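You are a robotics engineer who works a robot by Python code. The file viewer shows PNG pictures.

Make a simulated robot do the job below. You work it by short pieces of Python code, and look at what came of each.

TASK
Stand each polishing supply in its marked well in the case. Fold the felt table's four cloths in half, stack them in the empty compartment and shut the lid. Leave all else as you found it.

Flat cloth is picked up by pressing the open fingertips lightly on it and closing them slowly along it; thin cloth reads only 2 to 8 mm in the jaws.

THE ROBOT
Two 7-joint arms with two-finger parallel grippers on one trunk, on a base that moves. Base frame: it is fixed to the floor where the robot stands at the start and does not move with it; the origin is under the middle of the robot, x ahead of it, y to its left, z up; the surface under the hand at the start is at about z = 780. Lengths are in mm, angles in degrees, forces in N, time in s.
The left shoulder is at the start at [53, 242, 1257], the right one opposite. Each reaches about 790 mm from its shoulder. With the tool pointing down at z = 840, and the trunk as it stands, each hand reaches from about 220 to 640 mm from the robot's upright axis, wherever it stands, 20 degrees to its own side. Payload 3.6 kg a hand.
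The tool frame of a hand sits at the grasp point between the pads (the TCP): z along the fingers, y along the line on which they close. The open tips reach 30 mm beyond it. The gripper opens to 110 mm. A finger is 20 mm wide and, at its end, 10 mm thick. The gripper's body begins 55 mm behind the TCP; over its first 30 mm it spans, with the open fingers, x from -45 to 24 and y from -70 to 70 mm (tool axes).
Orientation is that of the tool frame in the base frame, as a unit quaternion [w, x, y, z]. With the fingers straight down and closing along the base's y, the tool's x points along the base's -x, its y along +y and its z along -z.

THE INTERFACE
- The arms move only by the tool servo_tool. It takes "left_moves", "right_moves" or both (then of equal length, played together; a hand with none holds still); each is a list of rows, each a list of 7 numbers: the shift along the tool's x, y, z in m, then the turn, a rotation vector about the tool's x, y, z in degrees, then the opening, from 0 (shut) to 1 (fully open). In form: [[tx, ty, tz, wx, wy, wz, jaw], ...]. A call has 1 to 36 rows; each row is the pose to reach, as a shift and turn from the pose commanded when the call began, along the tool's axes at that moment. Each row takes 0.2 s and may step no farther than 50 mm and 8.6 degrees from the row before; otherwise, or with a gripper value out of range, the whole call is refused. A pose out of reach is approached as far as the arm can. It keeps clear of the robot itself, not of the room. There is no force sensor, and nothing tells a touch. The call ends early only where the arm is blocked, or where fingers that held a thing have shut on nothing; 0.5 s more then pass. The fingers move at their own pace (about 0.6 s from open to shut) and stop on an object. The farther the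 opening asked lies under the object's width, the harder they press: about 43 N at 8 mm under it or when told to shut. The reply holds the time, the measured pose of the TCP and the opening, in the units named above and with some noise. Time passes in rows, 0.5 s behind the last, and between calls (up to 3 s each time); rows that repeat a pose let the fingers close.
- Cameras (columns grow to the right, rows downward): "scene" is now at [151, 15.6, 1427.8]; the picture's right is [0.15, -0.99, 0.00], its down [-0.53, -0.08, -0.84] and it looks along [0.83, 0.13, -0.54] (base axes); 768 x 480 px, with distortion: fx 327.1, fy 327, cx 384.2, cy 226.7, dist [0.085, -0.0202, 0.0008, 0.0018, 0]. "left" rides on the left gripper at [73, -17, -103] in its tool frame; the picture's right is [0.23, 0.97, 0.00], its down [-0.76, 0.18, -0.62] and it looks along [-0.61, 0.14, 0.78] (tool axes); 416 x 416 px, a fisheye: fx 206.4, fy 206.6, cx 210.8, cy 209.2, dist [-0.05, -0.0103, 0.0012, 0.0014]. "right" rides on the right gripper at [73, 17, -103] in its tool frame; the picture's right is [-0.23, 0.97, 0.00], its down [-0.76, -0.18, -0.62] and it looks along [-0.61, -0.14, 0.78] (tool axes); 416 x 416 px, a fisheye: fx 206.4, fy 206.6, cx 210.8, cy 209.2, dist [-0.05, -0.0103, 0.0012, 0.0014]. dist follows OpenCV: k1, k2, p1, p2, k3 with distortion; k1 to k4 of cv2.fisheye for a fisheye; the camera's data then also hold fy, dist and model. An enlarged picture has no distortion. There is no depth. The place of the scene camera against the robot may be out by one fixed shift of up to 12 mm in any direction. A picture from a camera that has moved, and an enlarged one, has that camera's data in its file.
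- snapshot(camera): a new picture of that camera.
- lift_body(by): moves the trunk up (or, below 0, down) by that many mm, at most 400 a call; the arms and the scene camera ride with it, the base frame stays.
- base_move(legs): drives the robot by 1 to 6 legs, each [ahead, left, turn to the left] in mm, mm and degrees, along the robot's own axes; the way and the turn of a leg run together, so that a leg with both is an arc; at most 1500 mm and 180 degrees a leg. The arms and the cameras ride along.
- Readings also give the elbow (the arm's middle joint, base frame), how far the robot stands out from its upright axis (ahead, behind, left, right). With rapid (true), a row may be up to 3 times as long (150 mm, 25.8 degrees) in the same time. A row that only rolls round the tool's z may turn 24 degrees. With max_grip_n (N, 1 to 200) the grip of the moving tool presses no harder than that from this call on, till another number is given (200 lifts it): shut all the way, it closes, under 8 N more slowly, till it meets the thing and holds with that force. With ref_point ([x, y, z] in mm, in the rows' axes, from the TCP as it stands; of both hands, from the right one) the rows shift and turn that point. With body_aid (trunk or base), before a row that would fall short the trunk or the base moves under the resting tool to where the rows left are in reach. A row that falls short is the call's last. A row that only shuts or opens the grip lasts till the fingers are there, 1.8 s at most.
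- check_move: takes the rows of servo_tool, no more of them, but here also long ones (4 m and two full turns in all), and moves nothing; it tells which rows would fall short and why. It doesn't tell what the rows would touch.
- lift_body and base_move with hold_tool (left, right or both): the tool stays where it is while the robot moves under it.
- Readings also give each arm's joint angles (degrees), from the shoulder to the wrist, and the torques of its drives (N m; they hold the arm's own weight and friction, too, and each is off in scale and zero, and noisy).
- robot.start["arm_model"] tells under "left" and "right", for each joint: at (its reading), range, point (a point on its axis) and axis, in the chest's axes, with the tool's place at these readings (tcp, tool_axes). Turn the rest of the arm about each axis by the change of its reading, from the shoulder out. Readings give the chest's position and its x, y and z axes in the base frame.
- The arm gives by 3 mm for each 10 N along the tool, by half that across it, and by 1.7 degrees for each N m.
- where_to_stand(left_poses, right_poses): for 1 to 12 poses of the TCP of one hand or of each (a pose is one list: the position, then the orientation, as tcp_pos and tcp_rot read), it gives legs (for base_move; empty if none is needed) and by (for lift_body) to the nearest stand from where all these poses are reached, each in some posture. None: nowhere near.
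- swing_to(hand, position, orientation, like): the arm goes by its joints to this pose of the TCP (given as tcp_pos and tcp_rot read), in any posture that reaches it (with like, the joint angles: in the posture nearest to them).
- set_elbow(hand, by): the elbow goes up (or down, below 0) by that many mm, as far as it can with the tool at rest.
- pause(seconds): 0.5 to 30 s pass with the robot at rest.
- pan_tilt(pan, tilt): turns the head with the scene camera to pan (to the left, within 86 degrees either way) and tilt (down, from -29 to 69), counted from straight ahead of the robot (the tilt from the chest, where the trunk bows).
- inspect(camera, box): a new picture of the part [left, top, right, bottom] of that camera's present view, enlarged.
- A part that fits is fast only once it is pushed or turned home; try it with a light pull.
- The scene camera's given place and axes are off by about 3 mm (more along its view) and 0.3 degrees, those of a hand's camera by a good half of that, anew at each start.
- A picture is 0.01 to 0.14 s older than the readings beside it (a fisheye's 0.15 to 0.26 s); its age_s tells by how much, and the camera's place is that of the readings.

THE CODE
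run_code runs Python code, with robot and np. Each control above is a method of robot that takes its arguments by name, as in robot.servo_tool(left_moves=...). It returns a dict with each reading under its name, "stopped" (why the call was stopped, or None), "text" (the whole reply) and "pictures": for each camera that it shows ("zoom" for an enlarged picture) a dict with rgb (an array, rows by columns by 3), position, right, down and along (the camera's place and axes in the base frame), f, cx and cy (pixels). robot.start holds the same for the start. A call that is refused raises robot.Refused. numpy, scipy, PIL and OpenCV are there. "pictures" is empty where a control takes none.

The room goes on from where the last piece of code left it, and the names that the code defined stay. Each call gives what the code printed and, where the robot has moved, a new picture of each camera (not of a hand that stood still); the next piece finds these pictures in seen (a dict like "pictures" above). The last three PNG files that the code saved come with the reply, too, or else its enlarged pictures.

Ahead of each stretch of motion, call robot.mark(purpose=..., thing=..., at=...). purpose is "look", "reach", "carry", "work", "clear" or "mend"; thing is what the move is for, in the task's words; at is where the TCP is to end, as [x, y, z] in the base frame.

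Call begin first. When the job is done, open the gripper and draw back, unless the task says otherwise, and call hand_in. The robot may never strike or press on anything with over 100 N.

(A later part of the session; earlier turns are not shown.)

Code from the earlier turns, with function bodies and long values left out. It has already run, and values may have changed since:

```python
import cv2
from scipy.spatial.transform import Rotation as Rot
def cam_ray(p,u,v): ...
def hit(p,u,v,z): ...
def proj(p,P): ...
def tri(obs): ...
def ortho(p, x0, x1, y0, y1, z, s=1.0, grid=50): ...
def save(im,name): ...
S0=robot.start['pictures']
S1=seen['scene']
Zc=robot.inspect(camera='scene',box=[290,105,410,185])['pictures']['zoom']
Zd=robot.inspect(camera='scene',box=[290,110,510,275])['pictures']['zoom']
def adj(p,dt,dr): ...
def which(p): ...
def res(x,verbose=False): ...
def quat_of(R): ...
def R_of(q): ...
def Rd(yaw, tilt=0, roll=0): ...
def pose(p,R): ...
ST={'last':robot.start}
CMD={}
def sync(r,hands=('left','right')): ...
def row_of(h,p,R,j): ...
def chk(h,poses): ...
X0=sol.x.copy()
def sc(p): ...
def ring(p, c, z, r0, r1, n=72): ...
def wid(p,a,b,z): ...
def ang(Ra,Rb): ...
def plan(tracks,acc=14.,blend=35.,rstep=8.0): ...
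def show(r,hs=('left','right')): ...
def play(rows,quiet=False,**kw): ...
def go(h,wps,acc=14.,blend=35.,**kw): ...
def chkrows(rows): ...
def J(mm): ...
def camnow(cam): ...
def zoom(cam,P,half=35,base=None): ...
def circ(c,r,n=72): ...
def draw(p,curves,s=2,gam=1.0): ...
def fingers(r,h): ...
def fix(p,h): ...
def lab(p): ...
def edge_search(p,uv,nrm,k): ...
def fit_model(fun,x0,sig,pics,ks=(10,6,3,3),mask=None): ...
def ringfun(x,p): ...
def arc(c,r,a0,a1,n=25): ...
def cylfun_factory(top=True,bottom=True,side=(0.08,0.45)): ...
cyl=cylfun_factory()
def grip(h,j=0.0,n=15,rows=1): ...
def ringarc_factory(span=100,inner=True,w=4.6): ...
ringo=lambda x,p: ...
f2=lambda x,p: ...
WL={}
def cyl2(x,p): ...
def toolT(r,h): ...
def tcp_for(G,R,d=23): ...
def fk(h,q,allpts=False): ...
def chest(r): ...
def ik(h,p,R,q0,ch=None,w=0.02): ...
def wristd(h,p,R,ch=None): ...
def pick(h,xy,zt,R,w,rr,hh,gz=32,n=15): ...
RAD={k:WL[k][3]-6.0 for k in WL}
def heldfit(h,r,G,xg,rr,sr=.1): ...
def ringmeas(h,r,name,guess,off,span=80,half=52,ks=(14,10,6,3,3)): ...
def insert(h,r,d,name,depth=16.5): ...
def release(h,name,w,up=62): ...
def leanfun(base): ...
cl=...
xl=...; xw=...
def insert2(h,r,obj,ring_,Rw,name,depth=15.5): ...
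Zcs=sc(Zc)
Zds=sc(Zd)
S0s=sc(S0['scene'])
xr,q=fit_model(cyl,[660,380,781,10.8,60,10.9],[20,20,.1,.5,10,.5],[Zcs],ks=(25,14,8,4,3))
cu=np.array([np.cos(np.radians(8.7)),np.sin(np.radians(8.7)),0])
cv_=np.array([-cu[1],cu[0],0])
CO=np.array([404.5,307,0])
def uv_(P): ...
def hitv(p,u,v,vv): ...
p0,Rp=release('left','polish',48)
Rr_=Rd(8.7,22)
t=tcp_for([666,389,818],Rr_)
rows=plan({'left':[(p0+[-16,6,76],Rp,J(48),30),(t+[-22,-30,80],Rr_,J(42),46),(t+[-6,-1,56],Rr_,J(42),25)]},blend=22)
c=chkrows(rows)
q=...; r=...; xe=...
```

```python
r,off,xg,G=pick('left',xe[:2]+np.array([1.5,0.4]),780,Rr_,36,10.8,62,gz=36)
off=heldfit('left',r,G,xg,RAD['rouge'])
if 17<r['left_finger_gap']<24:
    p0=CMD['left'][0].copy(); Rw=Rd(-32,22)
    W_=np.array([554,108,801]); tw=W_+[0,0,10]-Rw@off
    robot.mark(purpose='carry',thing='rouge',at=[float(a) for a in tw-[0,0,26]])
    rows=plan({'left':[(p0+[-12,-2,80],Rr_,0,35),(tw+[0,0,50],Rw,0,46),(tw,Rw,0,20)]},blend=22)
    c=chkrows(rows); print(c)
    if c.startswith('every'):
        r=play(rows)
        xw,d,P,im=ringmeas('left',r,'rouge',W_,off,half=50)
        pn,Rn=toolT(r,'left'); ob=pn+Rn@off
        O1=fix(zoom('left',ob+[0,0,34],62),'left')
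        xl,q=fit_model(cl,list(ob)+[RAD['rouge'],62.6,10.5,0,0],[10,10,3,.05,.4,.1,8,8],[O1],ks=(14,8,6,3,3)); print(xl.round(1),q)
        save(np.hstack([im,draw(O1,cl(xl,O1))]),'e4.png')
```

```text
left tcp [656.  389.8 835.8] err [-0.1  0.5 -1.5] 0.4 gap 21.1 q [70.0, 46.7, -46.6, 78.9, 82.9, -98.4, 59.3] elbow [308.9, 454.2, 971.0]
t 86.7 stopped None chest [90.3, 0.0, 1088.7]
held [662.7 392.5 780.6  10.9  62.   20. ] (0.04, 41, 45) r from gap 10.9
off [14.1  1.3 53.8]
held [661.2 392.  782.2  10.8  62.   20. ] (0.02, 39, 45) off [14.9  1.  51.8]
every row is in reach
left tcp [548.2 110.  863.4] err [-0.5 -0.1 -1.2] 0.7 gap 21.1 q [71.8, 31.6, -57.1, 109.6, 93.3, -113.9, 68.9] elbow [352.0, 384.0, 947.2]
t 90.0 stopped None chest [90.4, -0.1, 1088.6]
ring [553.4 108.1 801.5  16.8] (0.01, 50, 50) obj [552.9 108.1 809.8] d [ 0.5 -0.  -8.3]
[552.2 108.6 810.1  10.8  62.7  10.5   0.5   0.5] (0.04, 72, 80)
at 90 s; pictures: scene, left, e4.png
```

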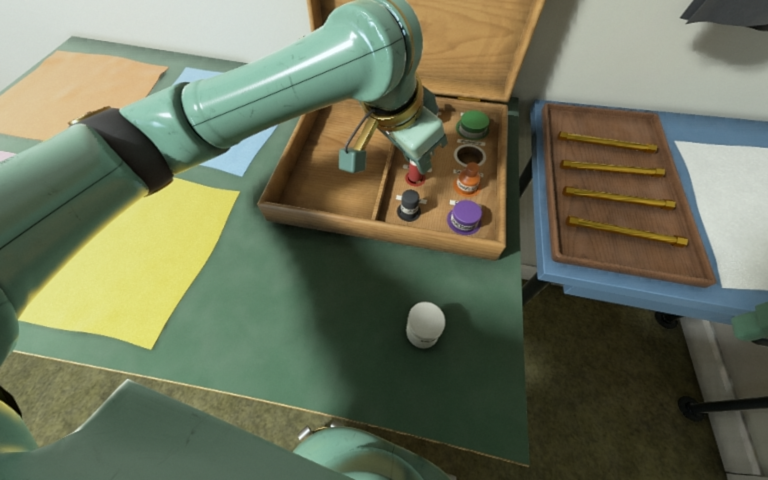

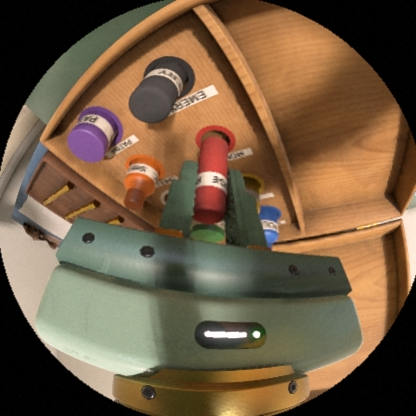

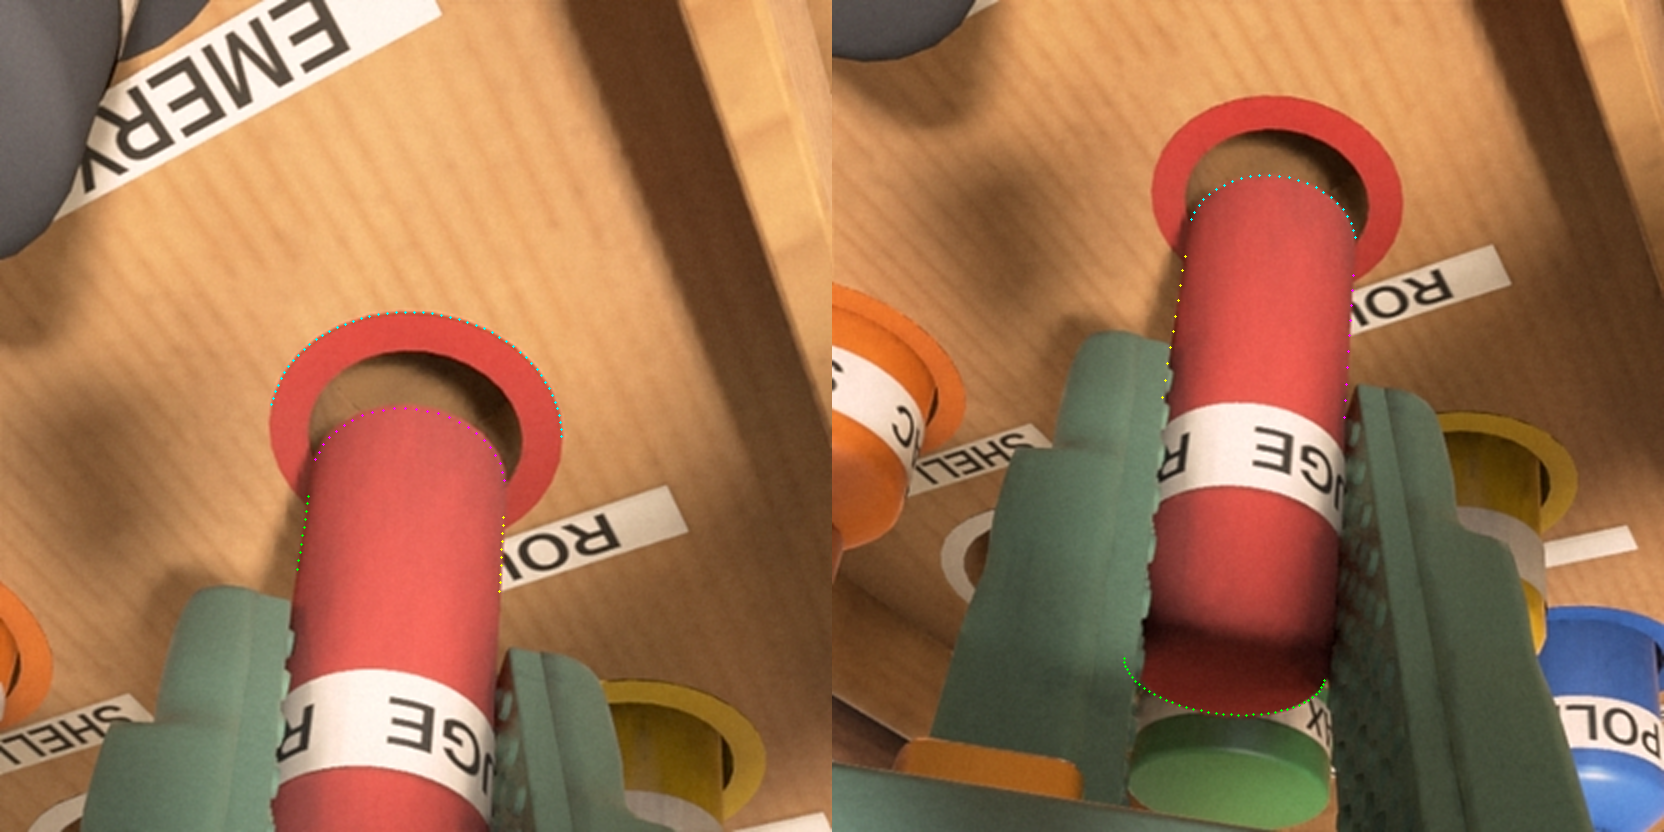

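```python
r=insert2('left',r,[552.9,108.3,809.3],xw[:3],Rw,'rouge')
```

```text
left tcp [548.2 110.5 842.5] err [-0.1  0.3  2.5] 0.3 gap 21.1 q [68.8, 31.6, -57.3, 109.1, 88.7, -110.8, 66.2] elbow [344.0, 383.9, 935.0]
t 91.4 stopped None chest [89.6, 0.1, 1089.0]
at 91 s; pictures: scene, left, ins.png
```

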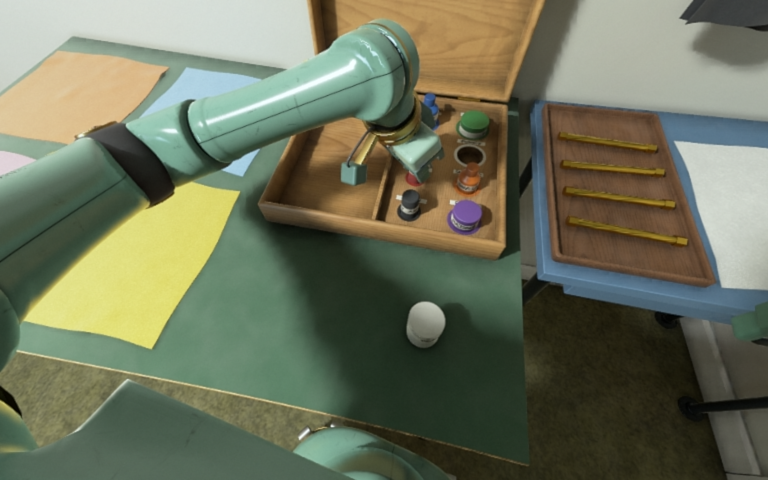

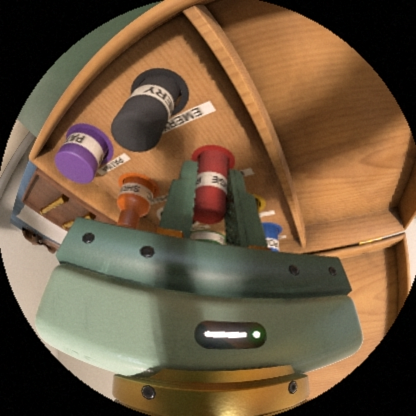

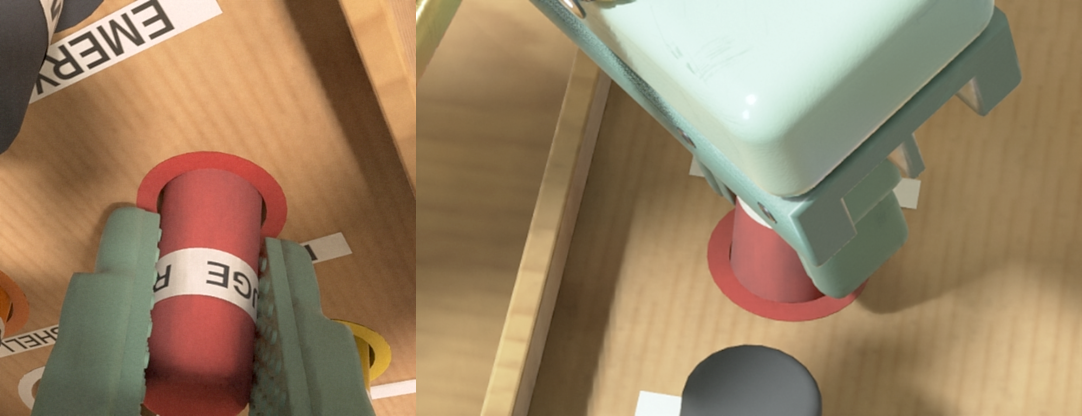

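```python
for yp,yw,tl in[(0,10,12),(10,20,12),(-10,-15,12),(10,5,15)]:
    Ra_=Rd(yp,tl); Rb_=Rd(yw,tl); t=tcp_for([325,18,810],Ra_); tw=tcp_for([630,28,816],Rb_)
    q0=ST['last']['right_joint angles']
    print(yp,yw,tl,ik('right',t,Ra_,q0)[0].round(0),ik('right',tw,Rb_,q0)[0].round(0))
    print(chk('right',[(t+[0,-60,90],Ra_),(t+[0,0,55],Ra_),(t,Ra_),(t+[0,0,85],Ra_),(t+[60,0,85],Ra_)]))
```

```text
0 10 12 [  94.    5.  -97.  127. -154.  120.  -98.] [ 100.    0.  -95.   60. -128.   91. -155.]
right hand would fall short: row 1, 2, 3, 4, 5 (row 1: the arm would meet the robot's body; short by 46.0 mm and 2.0 degrees; another posture of the arm reaches the last pose; with body_aid the robot looks for a place from which the rows are in reach)
10 20 12 [  94.    6.  -97.  129. -153.  116. -106.] [ 100.    1.  -95.   61. -126.   89. -165.]
right hand would fall short: row 1, 2, 3, 4, 5 (row 1: the arm would meet the robot's body; short by 39.0 mm and 2.0 degrees; another posture of the arm reaches the last pose; with body_aid the robot looks for a place from which the rows are in reach)
-10 -15 12 [  93.    3.  -96.  126. -155.  123.  -91.] [ 100.   -4.  -95.   55. -132.   96. -133.]
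right hand would fall short: row 1, 2, 3, 4, 5 (row 1: the arm would meet the robot's body; short by 49.0 mm and 3.0 degrees; another posture of the arm reaches the last pose; with body_aid the robot looks for a place from which the rows are in reach)
10 5 15 [  95.    5.  -99.  130. -156.  117. -104.] [ 100.    1.  -95.   64. -132.   90. -146.]
right hand would fall short: row 1, 2, 3, 4, 5 (row 1: joint 4 at its end (1 is at the shoulder); short by 126.0 mm and 9.0 degrees; another posture of the arm reaches the last pose; with body_aid the robot looks for a place from which the rows are in reach)
at 91 s; pictures: scene
```

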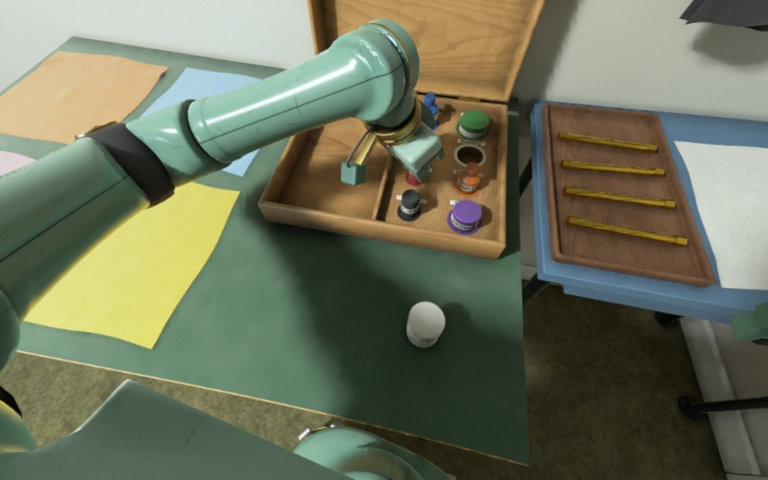

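```python
for h,yp,tl in[('right',60,10),('right',75,10),('right',0,4),('left',-70,10),('left',-90,10),('left',-100,12)]:
    Ra_=Rd(yp,tl); t=tcp_for([326,20,810],Ra_); Rb_=Rd(-20 if h=='left' else 10,tl); tw=tcp_for([632,32,816],Rb_)
    print(h,yp,tl,chk(h,[(t+[90,-60 if h=='right' else 40,90],Ra_),(t+[0,0,55],Ra_),(t,Ra_),(t+[0,0,60],Ra_),(t+[70,0,85],Ra_),(tw+[0,0,75],Rb_),(tw,Rb_)])[:200])
```

```text
right 60 10 every row is in reach
right 75 10 right hand would fall short: row 1 (row 1: joint 7 at its end (1 is at the shoulder); short by 38.0 mm and 12.0 degrees; another posture of the arm reaches the last pose; with body_aid the robot looks
right 0 4 right hand would fall short: row 2, 3, 4 (row 2: the arm would meet the robot's body; short by 14.0 mm and 0.0 degrees; another posture of the arm reaches the last pose; with body_aid the robot looks 
left -70 10 every row is in reach
left -90 10 every row is in reach
left -100 12 every row is in reach
at 91 s; pictures: scene
```

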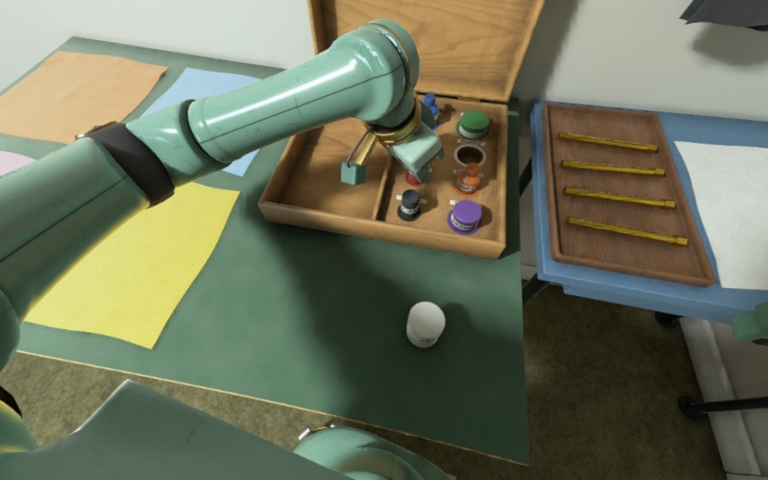

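```python
p0,Rp=release('left','rouge',36)
Ru=Rd(-78,10); t=tcp_for([325,26,812],Ru)
rows=plan({'left':[(p0+[-14,8,72],Rp,J(38),30),(t+[60,15,82],Rd(-66,12),J(60),46),(t+[0,0,52],Ru,J(62),25)]},blend=22)
c=chkrows(rows); print(c)
robot.mark(purpose='reach',thing='pumice',at=[float(a) for a in t])
if c.startswith('every'):
    r=play(rows)
    H1=fix(zoom('left',[325,26,802],58),'left')
    xe,q=fit_model(cyl,[325,26,780,RAD['pumice'],46,21.6],[10,10,2,.1,3,.5],[H1],ks=(16,10,6,3,3)); print(xe.round(1),q)
    save(draw(H1,cyl(xe,H1)),'e1.png')
```

```text
every row is in reach
left tcp [323.9  30.3 887. ] err [-0.3  0.4  0.3] 0.1 gap 61.2 q [82.8, 20.7, -74.1, 137.1, 120.8, -126.9, 77.4] elbow [392.2, 326.1, 980.0]
t 94.7 stopped None chest [90.2, -0.2, 1089.2]
[326.1  22.3 780.3  21.   49.4  21.6] (0.04, 85, 85)
at 95 s; pictures: scene, left, e1.png
```

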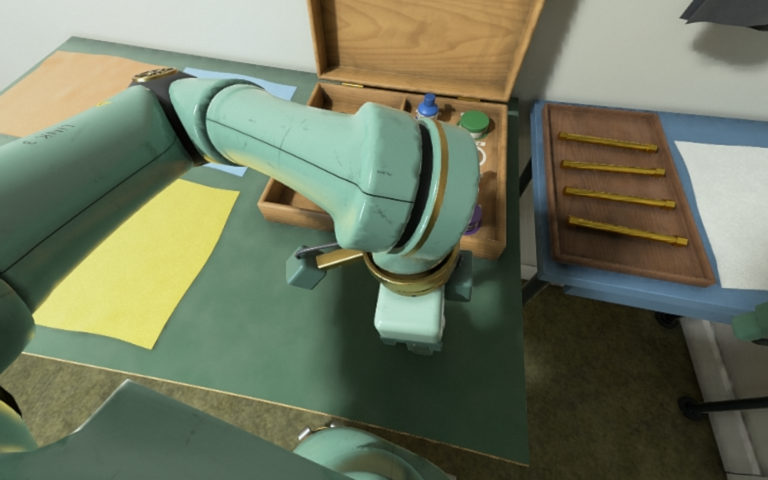

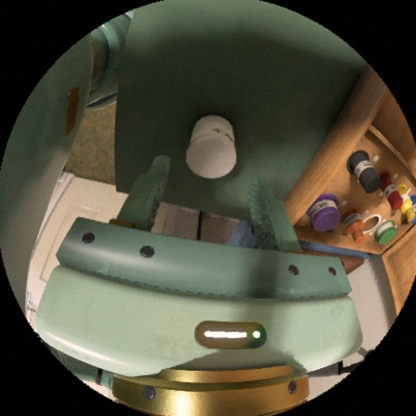

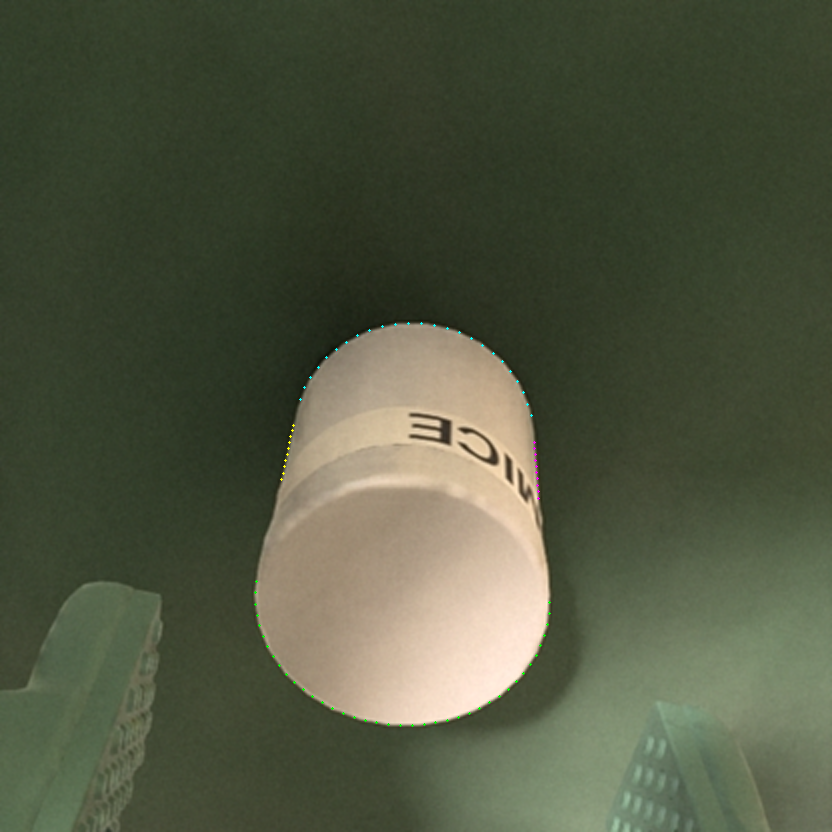

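```python
BODYPIC=fix(camnow('left'),'left')
r,off,xg,G=pick('left',xe[:2],780.3,Ru,58,21,49,gz=35)
off=heldfit('left',r,G,xg,RAD['pumice'])
if 38<r['left_finger_gap']<46:
    p0=CMD['left'][0].copy(); Rw=Rd(-18,10)
    W_=np.array([634,35.5,801.2]); tw=W_+[0,0,10]-Rw@off
    robot.mark(purpose='carry',thing='pumice',at=[float(a) for a in tw-[0,0,26]])
    rows=plan({'left':[(p0+[10,0,62],Ru,0,30),(p0+[80,5,92],Rd(-66,10),0,46),(tw+[0,0,58],Rw,0,46),(tw,Rw,0,20)]},blend=18)
    c=chkrows(rows); print(c)
    if c.startswith('every'):
        r=play(rows)
        xw,d,P,im=ringmeas('left',r,'pumice',W_,off,half=58)
        pn,Rn=toolT(r,'left'); ob=pn+Rn@off
        O1=fix(zoom('left',ob+[0,0,28],62),'left')
        xl,q=fit_model(cl,list(ob)+[RAD['pumice'],49.4,21.6,0,0],[10,10,3,.05,.4,.1,8,8],[O1],ks=(14,8,6,3,3)); print(xl.round(1),q)
        save(np.hstack([im,draw(O1,cl(xl,O1))]),'e4.png')
```

```text
left tcp [324.5  27.3 837.6] err [-0.8  1.1 -0.4] 0.4 gap 42.1 q [72.9, 21.4, -76.5, 135.1, 110.0, -127.6, 72.4] elbow [369.0, 329.0, 933.1]
t 97.9 stopped None chest [90.1, -0.1, 1089.3]
held [326.2  21.9 778.9  21.3  49.   20. ] (0.02, 45, 45) r from gap 21.400000000000002
off [ 4.5  0.8 58.8]
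held [325.7  23.1 780.7  21.   49.   20. ] (0.01, 45, 45) off [ 5.4  0.6 56.9]
every row is in reach
left tcp [629.   36.8 866.7] err [-0.5  0.5 -1.4] 0.6 gap 42.1 q [88.0, 9.0, -67.3, 69.4, 100.0, -115.4, 73.9] elbow [411.9, 264.0, 1006.0]
t 101.4 stopped None chest [90.7, -0.2, 1088.1]
ring [634.3  35.7 801.5  27. ] (0.01, 50, 50) obj [633.   35.9 809.7] d [ 1.3 -0.2 -8.2]
[633.6  36.5 810.1  21.   49.5  21.6   0.4   0.7] (0.06, 78, 85)
at 101 s; pictures: scene, left, e4.png
```

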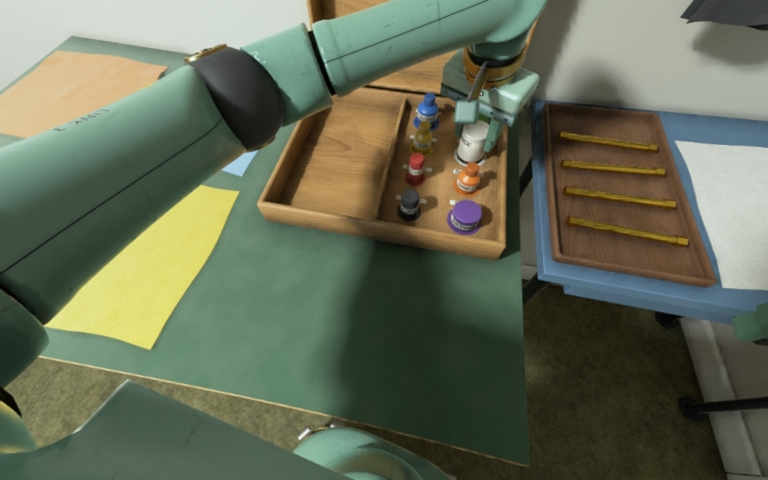

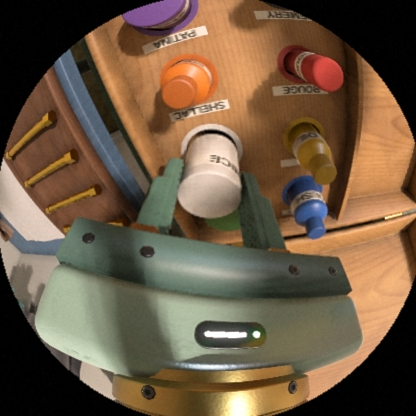

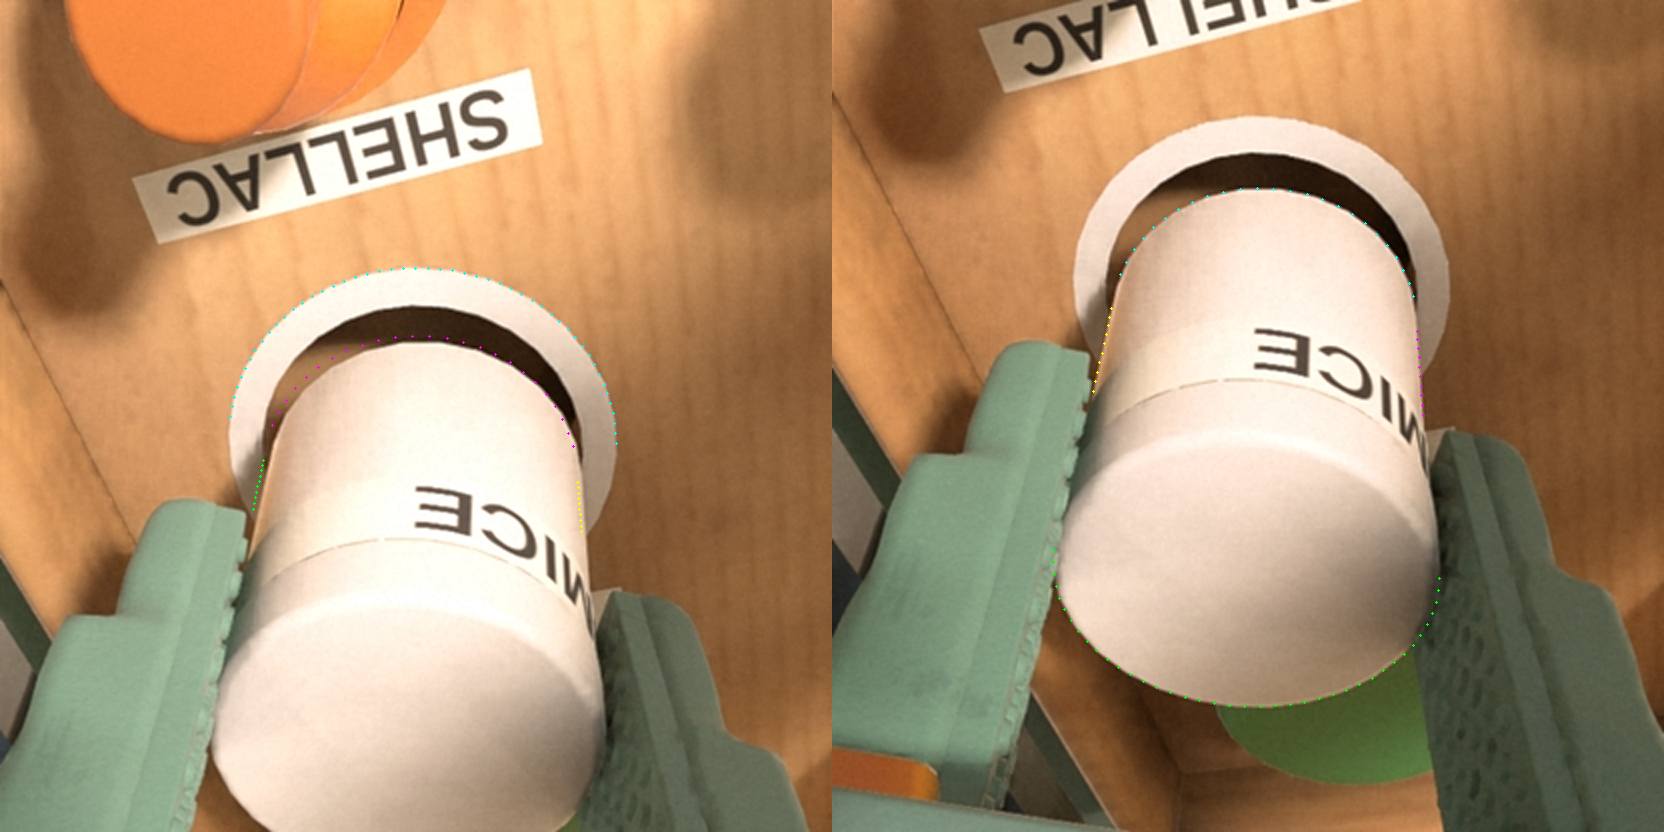

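```python
r=insert2('left',r,[633.8,36.4,809.6],xw[:3],Rw,'pumice')
```

```text
left tcp [628.9  36.6 844.7] err [-0.3  0.3  1.6] 0.5 gap 42.1 q [85.7, 8.8, -67.7, 68.6, 96.5, -112.4, 71.7] elbow [408.9, 263.1, 993.0]
t 102.7 stopped None chest [90.1, -0.0, 1088.2]
at 103 s; pictures: scene, left, ins.png
```

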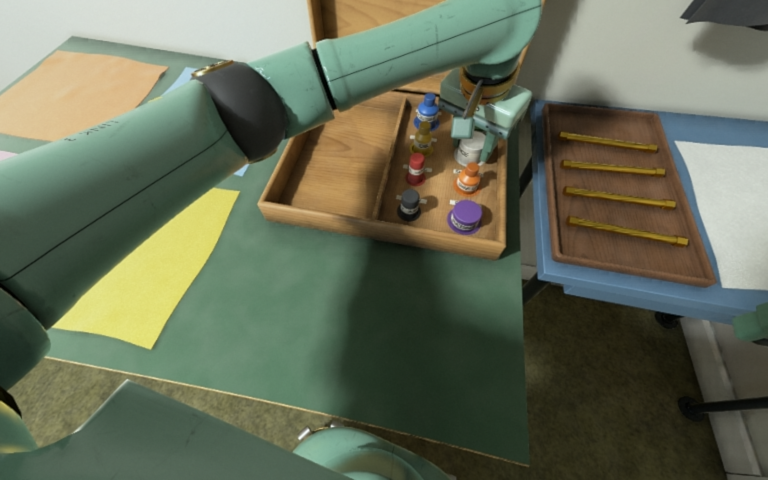

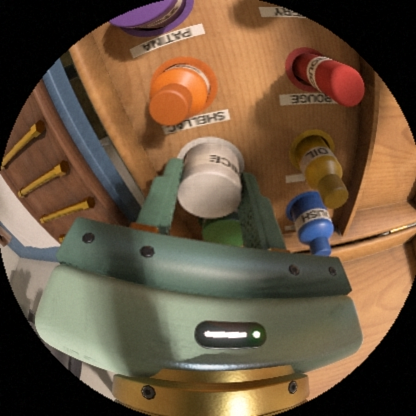

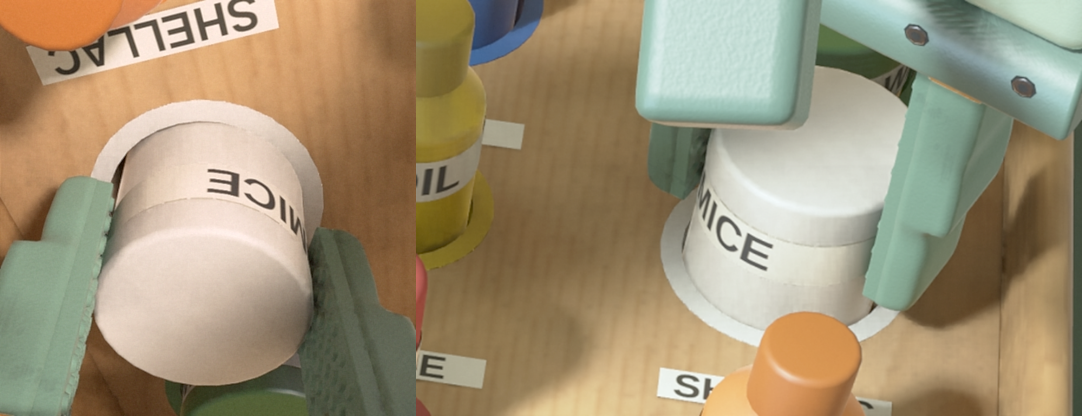

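```python
im=cv2.resize((255*(BODYPIC['rgb']/255.)**0.6).astype(np.uint8)[0:300,0:200],None,fx=3,fy=3,interpolation=cv2.INTER_CUBIC); save(im,'body.png')
def hity(p,u,v,y):
    o,d=cam_ray(p,u,v); return o+d*(y-o[1])/d[1]
print(BODYPIC['position'])
for u,v in[(92,40),(89,70),(85,105),(75,140),(62,170),(48,205),(35,240),(118,80),(110,100),(95,108)]:
    print((u,v),hity(BODYPIC,u,v,0).round(0))
S1s=sc(S1)
def orthoT(p,u0,u1,v0,v1,z,s=1.0,grid=50):
    us=np.arange(u1,u0,-1/s); vs=np.arange(v1,v0,-1/s); U,V=np.meshgrid(us,vs,indexing='ij')
    P=CO+U.reshape(-1,1)*cu+V.reshape(-1,1)*cv_+[0,0,z]
    uv=proj(p,P).astype(np.float32); uv[((P-np.array(p['position']))@np.array(p['along']))<=0]=-10
    im=cv2.remap(np.ascontiguousarray(p['rgb']),uv[:,0].reshape(U.shape),uv[:,1].reshape(U.shape),cv2.INTER_CUBIC)
    if grid:
        ov=im.copy()
        for x in np.arange(np.ceil(u0/grid)*grid,u1,grid):
            r_=int(round((u1-x)*s)); cv2.line(ov,(0,r_),(im.shape[1],r_),(0,0,0),1); 
        for y in np.arange(np.ceil(v0/grid)*grid,v1,grid):
            c=int(round((v1-y)*s)); cv2.line(ov,(c,0),(c,im.shape[0]),(0,0,0),1)
        im=cv2.addWeighted(im,0.75,ov,0.25,0)
        for x in np.arange(np.ceil(u0/grid)*grid,u1,grid): cv2.putText(im,str(int(x)),(2,int(round((u1-x)*s))-2),0,0.4,(255,0,255),1)
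        for y in np.arange(np.ceil(v0/grid)*grid,v1,grid): cv2.putText(im,str(int(y)),(int(round((v1-y)*s))+2,11),0,0.4,(255,0,255),1)
    return im
save(orthoT(S1s,-270,400,-200,650,783,s=1.4),'top.png')
```

```text
[289.19562952 115.24158234 976.2       ]
(92, 40) [-255.    0.  138.]
(89, 70) [ 72.   0. 620.]
(85, 105) [166.   0. 767.]
(75, 140) [199.   0. 837.]
(62, 170) [210.   0. 876.]
(48, 205) [218.   0. 910.]
(35, 240) [222.   0. 938.]
(118, 80) [157.   0. 649.]
(110, 100) [188.   0. 737.]
(95, 108) [183.   0. 768.]
at 103 s; pictures: body.png, top.png
```

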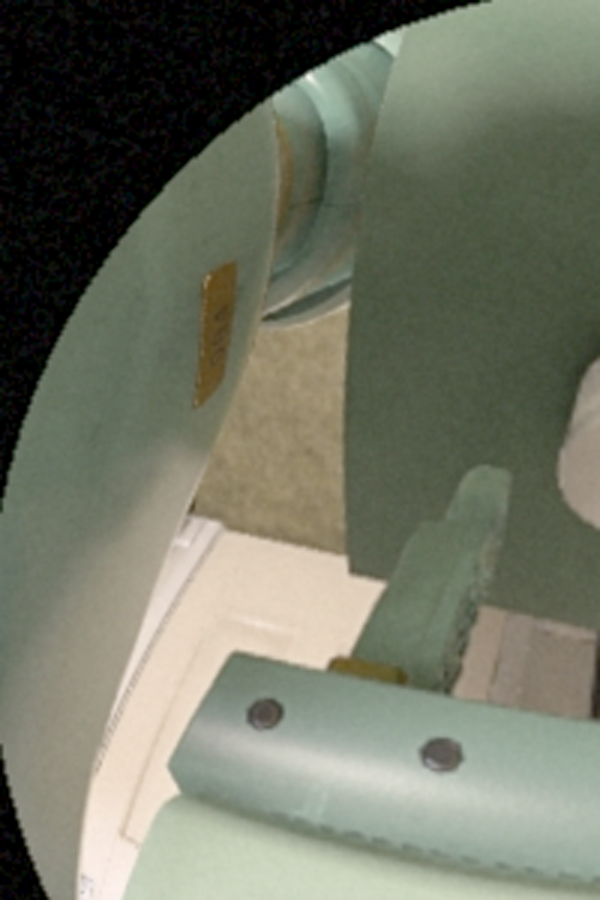

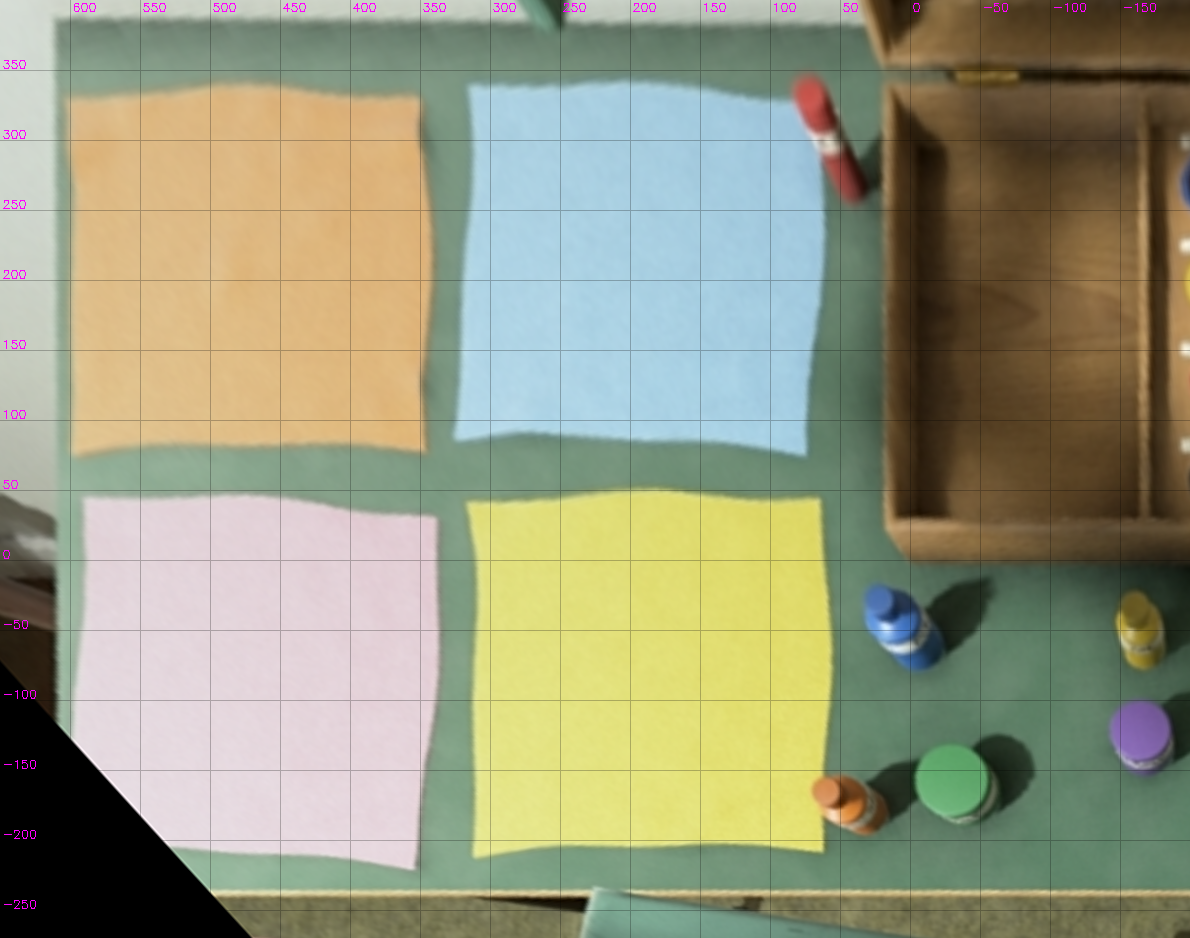

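```python
TH=8.7
def TW(u,v,z): return CO+u*cu+v*cv_+np.array([0,0,z])
def basepose(r): x,y,h=r['robot x, y, heading']; return np.array([x,y,0.]),h
def Rz(a): return Rot.from_euler('z',a,degrees=True).as_matrix()
def virt(P,R,b):
    # pose as it would be if the robot stood at b=(u,v,heading to table), expressed where the robot stands now
    o,hd=basepose(ST['last']); M=Rz(hd-(TH+b[2])); return o+M@(P-TW(b[0],b[1],0)),M@R
def pair(u,v,ztip,phi,s=85,roll=0,tilt=0):
    R=Rd(TH+phi,tilt,roll); f=Rz(TH+phi)[:,0]; C=TW(u,v,ztip)
    return {'right':(C+s*f-30*R[:,2],R),'left':(C-s*f-30*R[:,2],R)}
def vpair(b,*a,**k): return {h:virt(*x,b) for h,x in pair(*a,**k).items()}
def chk2(seq):
    return robot.check_move(**{h+'_moves':[row_of(h,*x[h],1) for x in seq] for h in('left','right')})['text']
pl=CMD['left'][0]
pre=[{'left':(pl+[-10,0,90],CMD['left'][1]),'right':(CMD['right'][0]+[10,0,20],CMD['right'][1])}]
bN=(-452,186,0); bF=(-452,192,0)
for bP,tl in[((-466,-90,20),0),((-460,-60,15),5),((-452,-10,0),14),((-460,-90,15),8)]:
    place=[vpair(bP,100,-90,990,-20,roll=-10,tilt=tl),vpair(bP,146,-150,930,0,roll=-22,tilt=tl),vpair(bP,146,-140,885,0,roll=-22,tilt=tl),vpair(bP,146,-52,797,0,roll=-18,tilt=tl),vpair(bP,146,-35,860,0,roll=-18,tilt=tl)]
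    print(bP,tl,[(round(wristd('left',*x['left'])),round(wristd('right',*x['right']))) for x in place])
    seq=pre+[vpair(bN,50,186,900,-90),vpair(bN,-79,186,782,-90),vpair(bN,-79,186,960,-90)]+place
    print(chk2(seq))
seq=pre+[vpair(bF,100,192,900,-90),vpair(bF,213,192,782,-90),vpair(bF,213,192,960,-90)]
print([(round(wristd('left',*x['left'])),round(wristd('right',*x['right']))) for x in seq],chk2(seq))
```

```text
(-466, -90, 20) 0 [(536, 527), (567, 556), (561, 558), (540, 596), (529, 599)]
every row is in reach
(-460, -60, 15) 5 [(503, 518), (538, 543), (530, 544), (504, 581), (492, 585)]
every row is in reach
(-452, -10, 0) 14 [(423, 531), (468, 552), (459, 554), (424, 589), (407, 591)]
every row is in reach
(-460, -90, 15) 8 [(479, 521), (513, 544), (506, 546), (483, 587), (472, 591)]
every row is in reach
[(518, 307), (473, 470), (585, 582), (587, 585)] every row is in reach
at 103 s; pictures: scene
```

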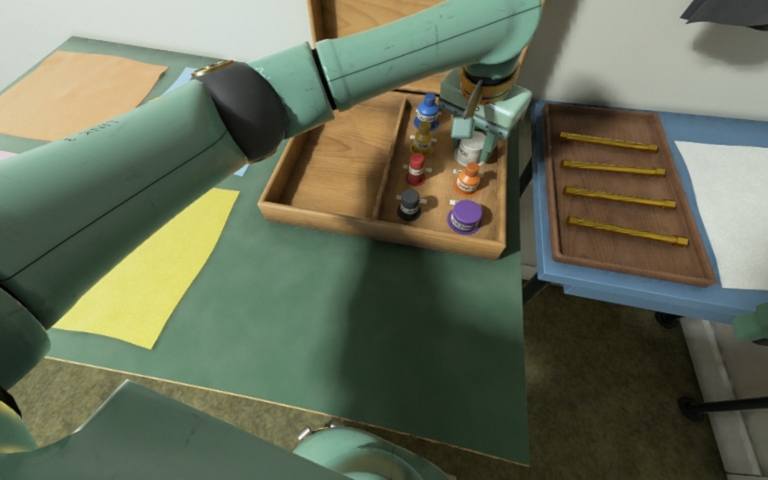

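```python
x=vpair(bN,50,186,900,-90,s=30); print('selftest:',chk2(pre+[x]))
p0,Rp=release('left','pumice',54)
r=go('left',[(p0+[-10,3,78],Rp,J(56),30)])
Zw=sc(zoom('scene',[590,70,815],80))
robot.mark(purpose='look',thing='floor beside the felt table',at=[float(a) for a in CMD['left'][0]])
r=robot.pan_tilt(pan=68,tilt=42); ST['last']=r
save(Zw['rgb'],'zw.png')
```

```text
selftest: left hand would fall short: row 2 (row 2: the arm would meet the other arm; short by 16.0 mm and 10.0 degrees; another posture of the arm reaches the last pose; with body_aid the robot looks for a place from which the rows are in reach)
right hand would fall short: row 2 (row 2: the arm would meet the other arm; short by 43.0 mm and 15.0 degrees; another posture of the arm reaches the last pose; with body_aid the robot looks for a place from which the rows are in reach)
left tcp [619.4  39.9 919.4] err [ 0.2  0.6 -1.7] 0.3 gap 56.9 q [93.1, 10.3, -66.5, 73.3, 108.8, -123.2, 81.4] elbow [416.9, 271.2, 1033.0]
t 104.9 stopped None chest [90.5, -0.1, 1087.9]
at 106 s; pictures: scene, left, zw.png
```

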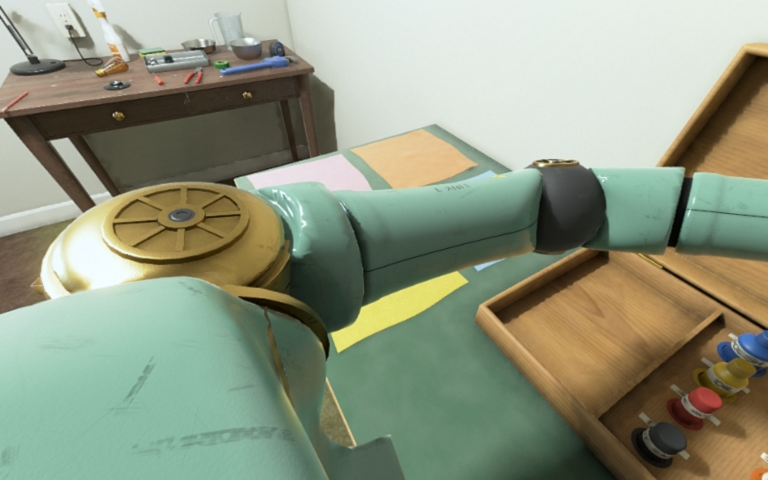

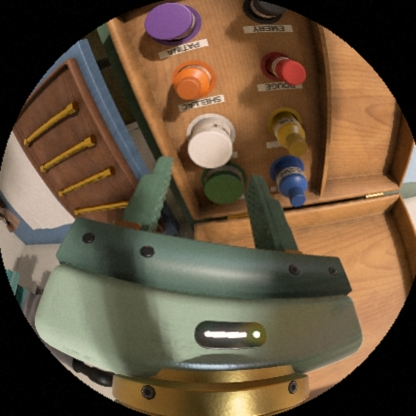

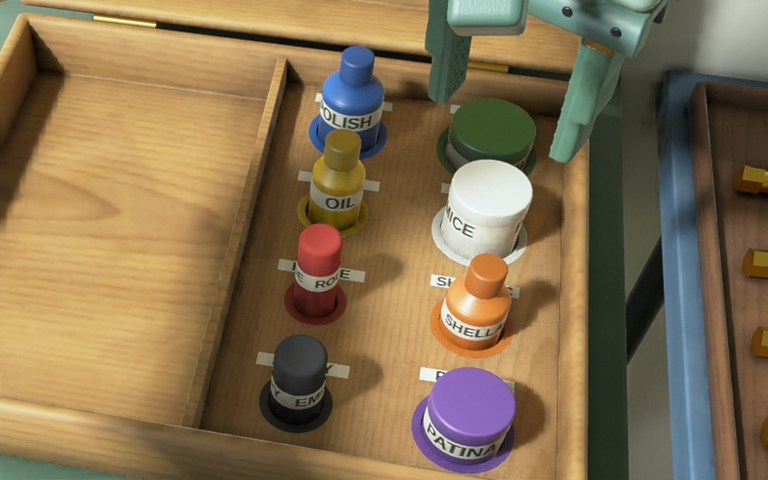

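```python
Sx=sc(seen['scene']); print('desk',uv_(hit(Sx,315,70,750)).round(0),uv_(hit(Sx,0,117,750)).round(0),uv_(hit(Sx,315,70,800)).round(0))
def leg_to(b):
    o,hd=basepose(ST['last']); d=Rz(-hd)@(TW(b[0],b[1],0)-o); th=np.radians(TH+b[2]-hd)
    V=np.eye(2) if abs(th)<1e-4 else np.array([[np.sin(th),-(1-np.cos(th))],[1-np.cos(th),np.sin(th)]])/th
    a=np.linalg.solve(V,d[:2]); return [float(a[0]),float(a[1]),float(np.degrees(th))]
def base_to(b):
    leg=leg_to(b); r=robot.base_move(legs=[leg]); ST['last']=r; sync(r)
    o,hd=basepose(r); print('leg',np.round(leg,1),'->',uv_(o).round(1)[:2],round(hd-TH,1),'stopped',r['stopped'],'t',r['clock'],'chest',r['chest position']); return r
def wp2(seq):
    # seq: list of (pairdict,jaw,step)
    return {h:[(x[h][0],x[h][1],j,s) for x,j,s in seq] for h in('left','right')}
x=vpair(bN,-79,186,900,-90)
tr=wp2([(x,J(50),46)])
rows=plan(tr); c=chkrows(rows); print(c,len(rows['left']))
robot.mark(purpose='reach',thing='yellow cloth',at=[float(a) for a in TW(-79,186+85,812)])
if c.startswith('every'):
    r=play(rows)
    r=base_to(bN)
    r=robot.pan_tilt(pan=0,tilt=52); ST['last']=r
```

```text
desk [ 292. 1405.  750.] [-789. 1390.  750.] [ 234. 1243.  800.]
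every row is in reach 14
left tcp [374.1  81.3 930.2] err [0.7 0.5 0.2] 0.4 gap 51.1 q [94.2, 27.0, -72.2, 128.9, 141.4, -134.5, 60.6] elbow [397.2, 358.0, 1041.1]
right tcp [374.4 -88.6 930.2] err [1.2 0.6 0.2] 0.4 gap 49.9 q [101.4, 30.2, -79.2, 129.9, -128.3, 122.3, -32.1] elbow [393.1, -374.0, 1075.0]
t 109.7 stopped None chest [90.2, -0.2, 1088.7]
leg [-38.6 430.5   8.8] -> [-451.4  189.1] 0.5 stopped None t 112.6 chest [18.2, 439.7, 1088.6]
at 114 s; pictures: scene, right, left
```

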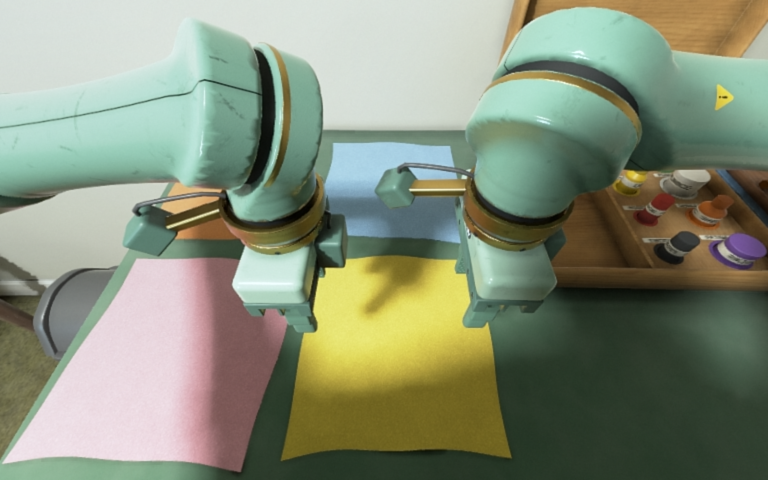

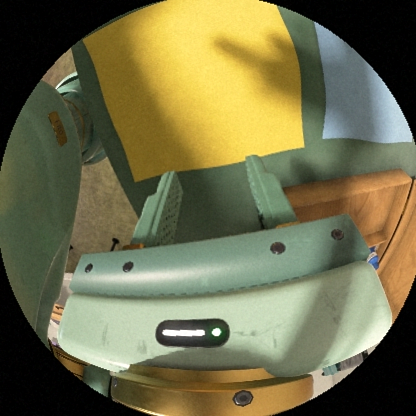

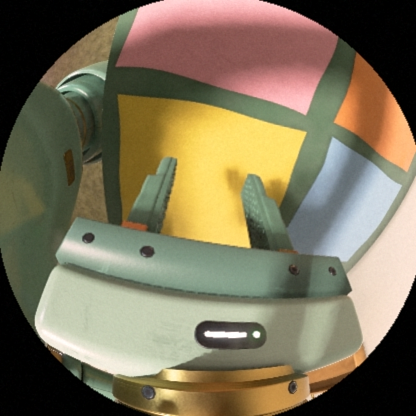

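```python
SS=seen['scene']; LL=fix(seen['left'],'left'); RR=fix(seen['right'],'right')
ims=[orthoT(p,-260,100,10,370,z,s=1.5) for p,z in((sc(SS),783),(LL,782),(RR,779))]
save(np.hstack(ims),'top.png')
print(uv_(CMD['left'][0]).round(1),uv_(CMD['right'][0]).round(1))
print('bin',uv_(hit(sc(SS),45,340,300)).round(0),uv_(hit(sc(SS),45,340,500)).round(0))
```

```text
[-79.  272.6 929.8] [-77.7 102.7 930.4]
bin [  94. 1121.  300.] [ 21. 921. 500.]
at 114 s; pictures: top.png
```

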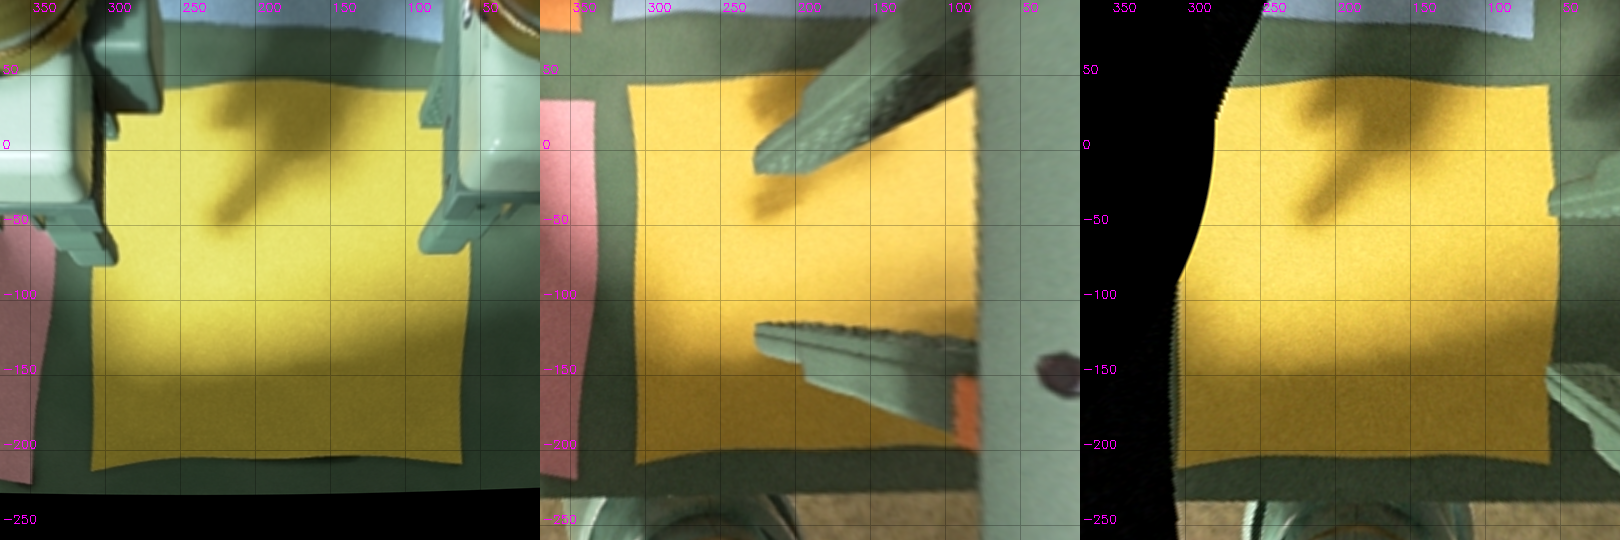

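```python
Rpk=Rd(TH-90)
def pinchpose(L_,R_,dz=0):
    return {'left':(TW(L_[0],L_[1],L_[2]+30+dz),Rpk),'right':(TW(R_[0],R_[1],R_[2]+30+dz),Rpk)}
PL=(-79,265,780.3); PR=(-81,93,777.0)
rows=plan(wp2([(pinchpose(PL,PR,14),J(50),40),(pinchpose(PL,PR,-0.5),J(50),5)]),blend=4)
c=chkrows(rows); print(c)
if c.startswith('every'):
    r=play(rows,max_grip_n=30)
    print(r['left_joint torques'],r['right_joint torques'])
    def handzooms(name='hz.png',half=62):
        ims=[]
        for h in('left','right'):
            z=robot.inspect(camera=h,box=[210-half,168-half,210+half,168+half])['pictures']['zoom']; ims.append(cv2.resize(z['rgb'],(700,700),interpolation=cv2.INTER_CUBIC))
        save(np.hstack(ims),name)
    handzooms()
```

```text
every row is in reach
left tcp [285.8 557.4 810.4] err [-0.5  0.4  0.6] 0.1 gap 49.9 q [70.6, 26.1, -73.8, 126.5, 116.3, -136.5, 53.4] elbow [226.0, 830.9, 928.0]
right tcp [310.5 387.1 809.1] err [0.1 0.4 2.6] 0.3 gap 49.9 q [88.3, 33.1, -91.7, 129.2, -142.5, 110.0, -28.9] elbow [359.0, 102.1, 1006.0]
t 117.0 stopped None chest [17.7, 440.5, 1088.4]
[10.37, 0.25, 4.86, 2.65, 0.05, 0.1, -0.06] [10.25, -0.93, 4.69, 1.66, -0.02, -0.17, -0.05]
at 117 s; pictures: scene, right, left, hz.png
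```

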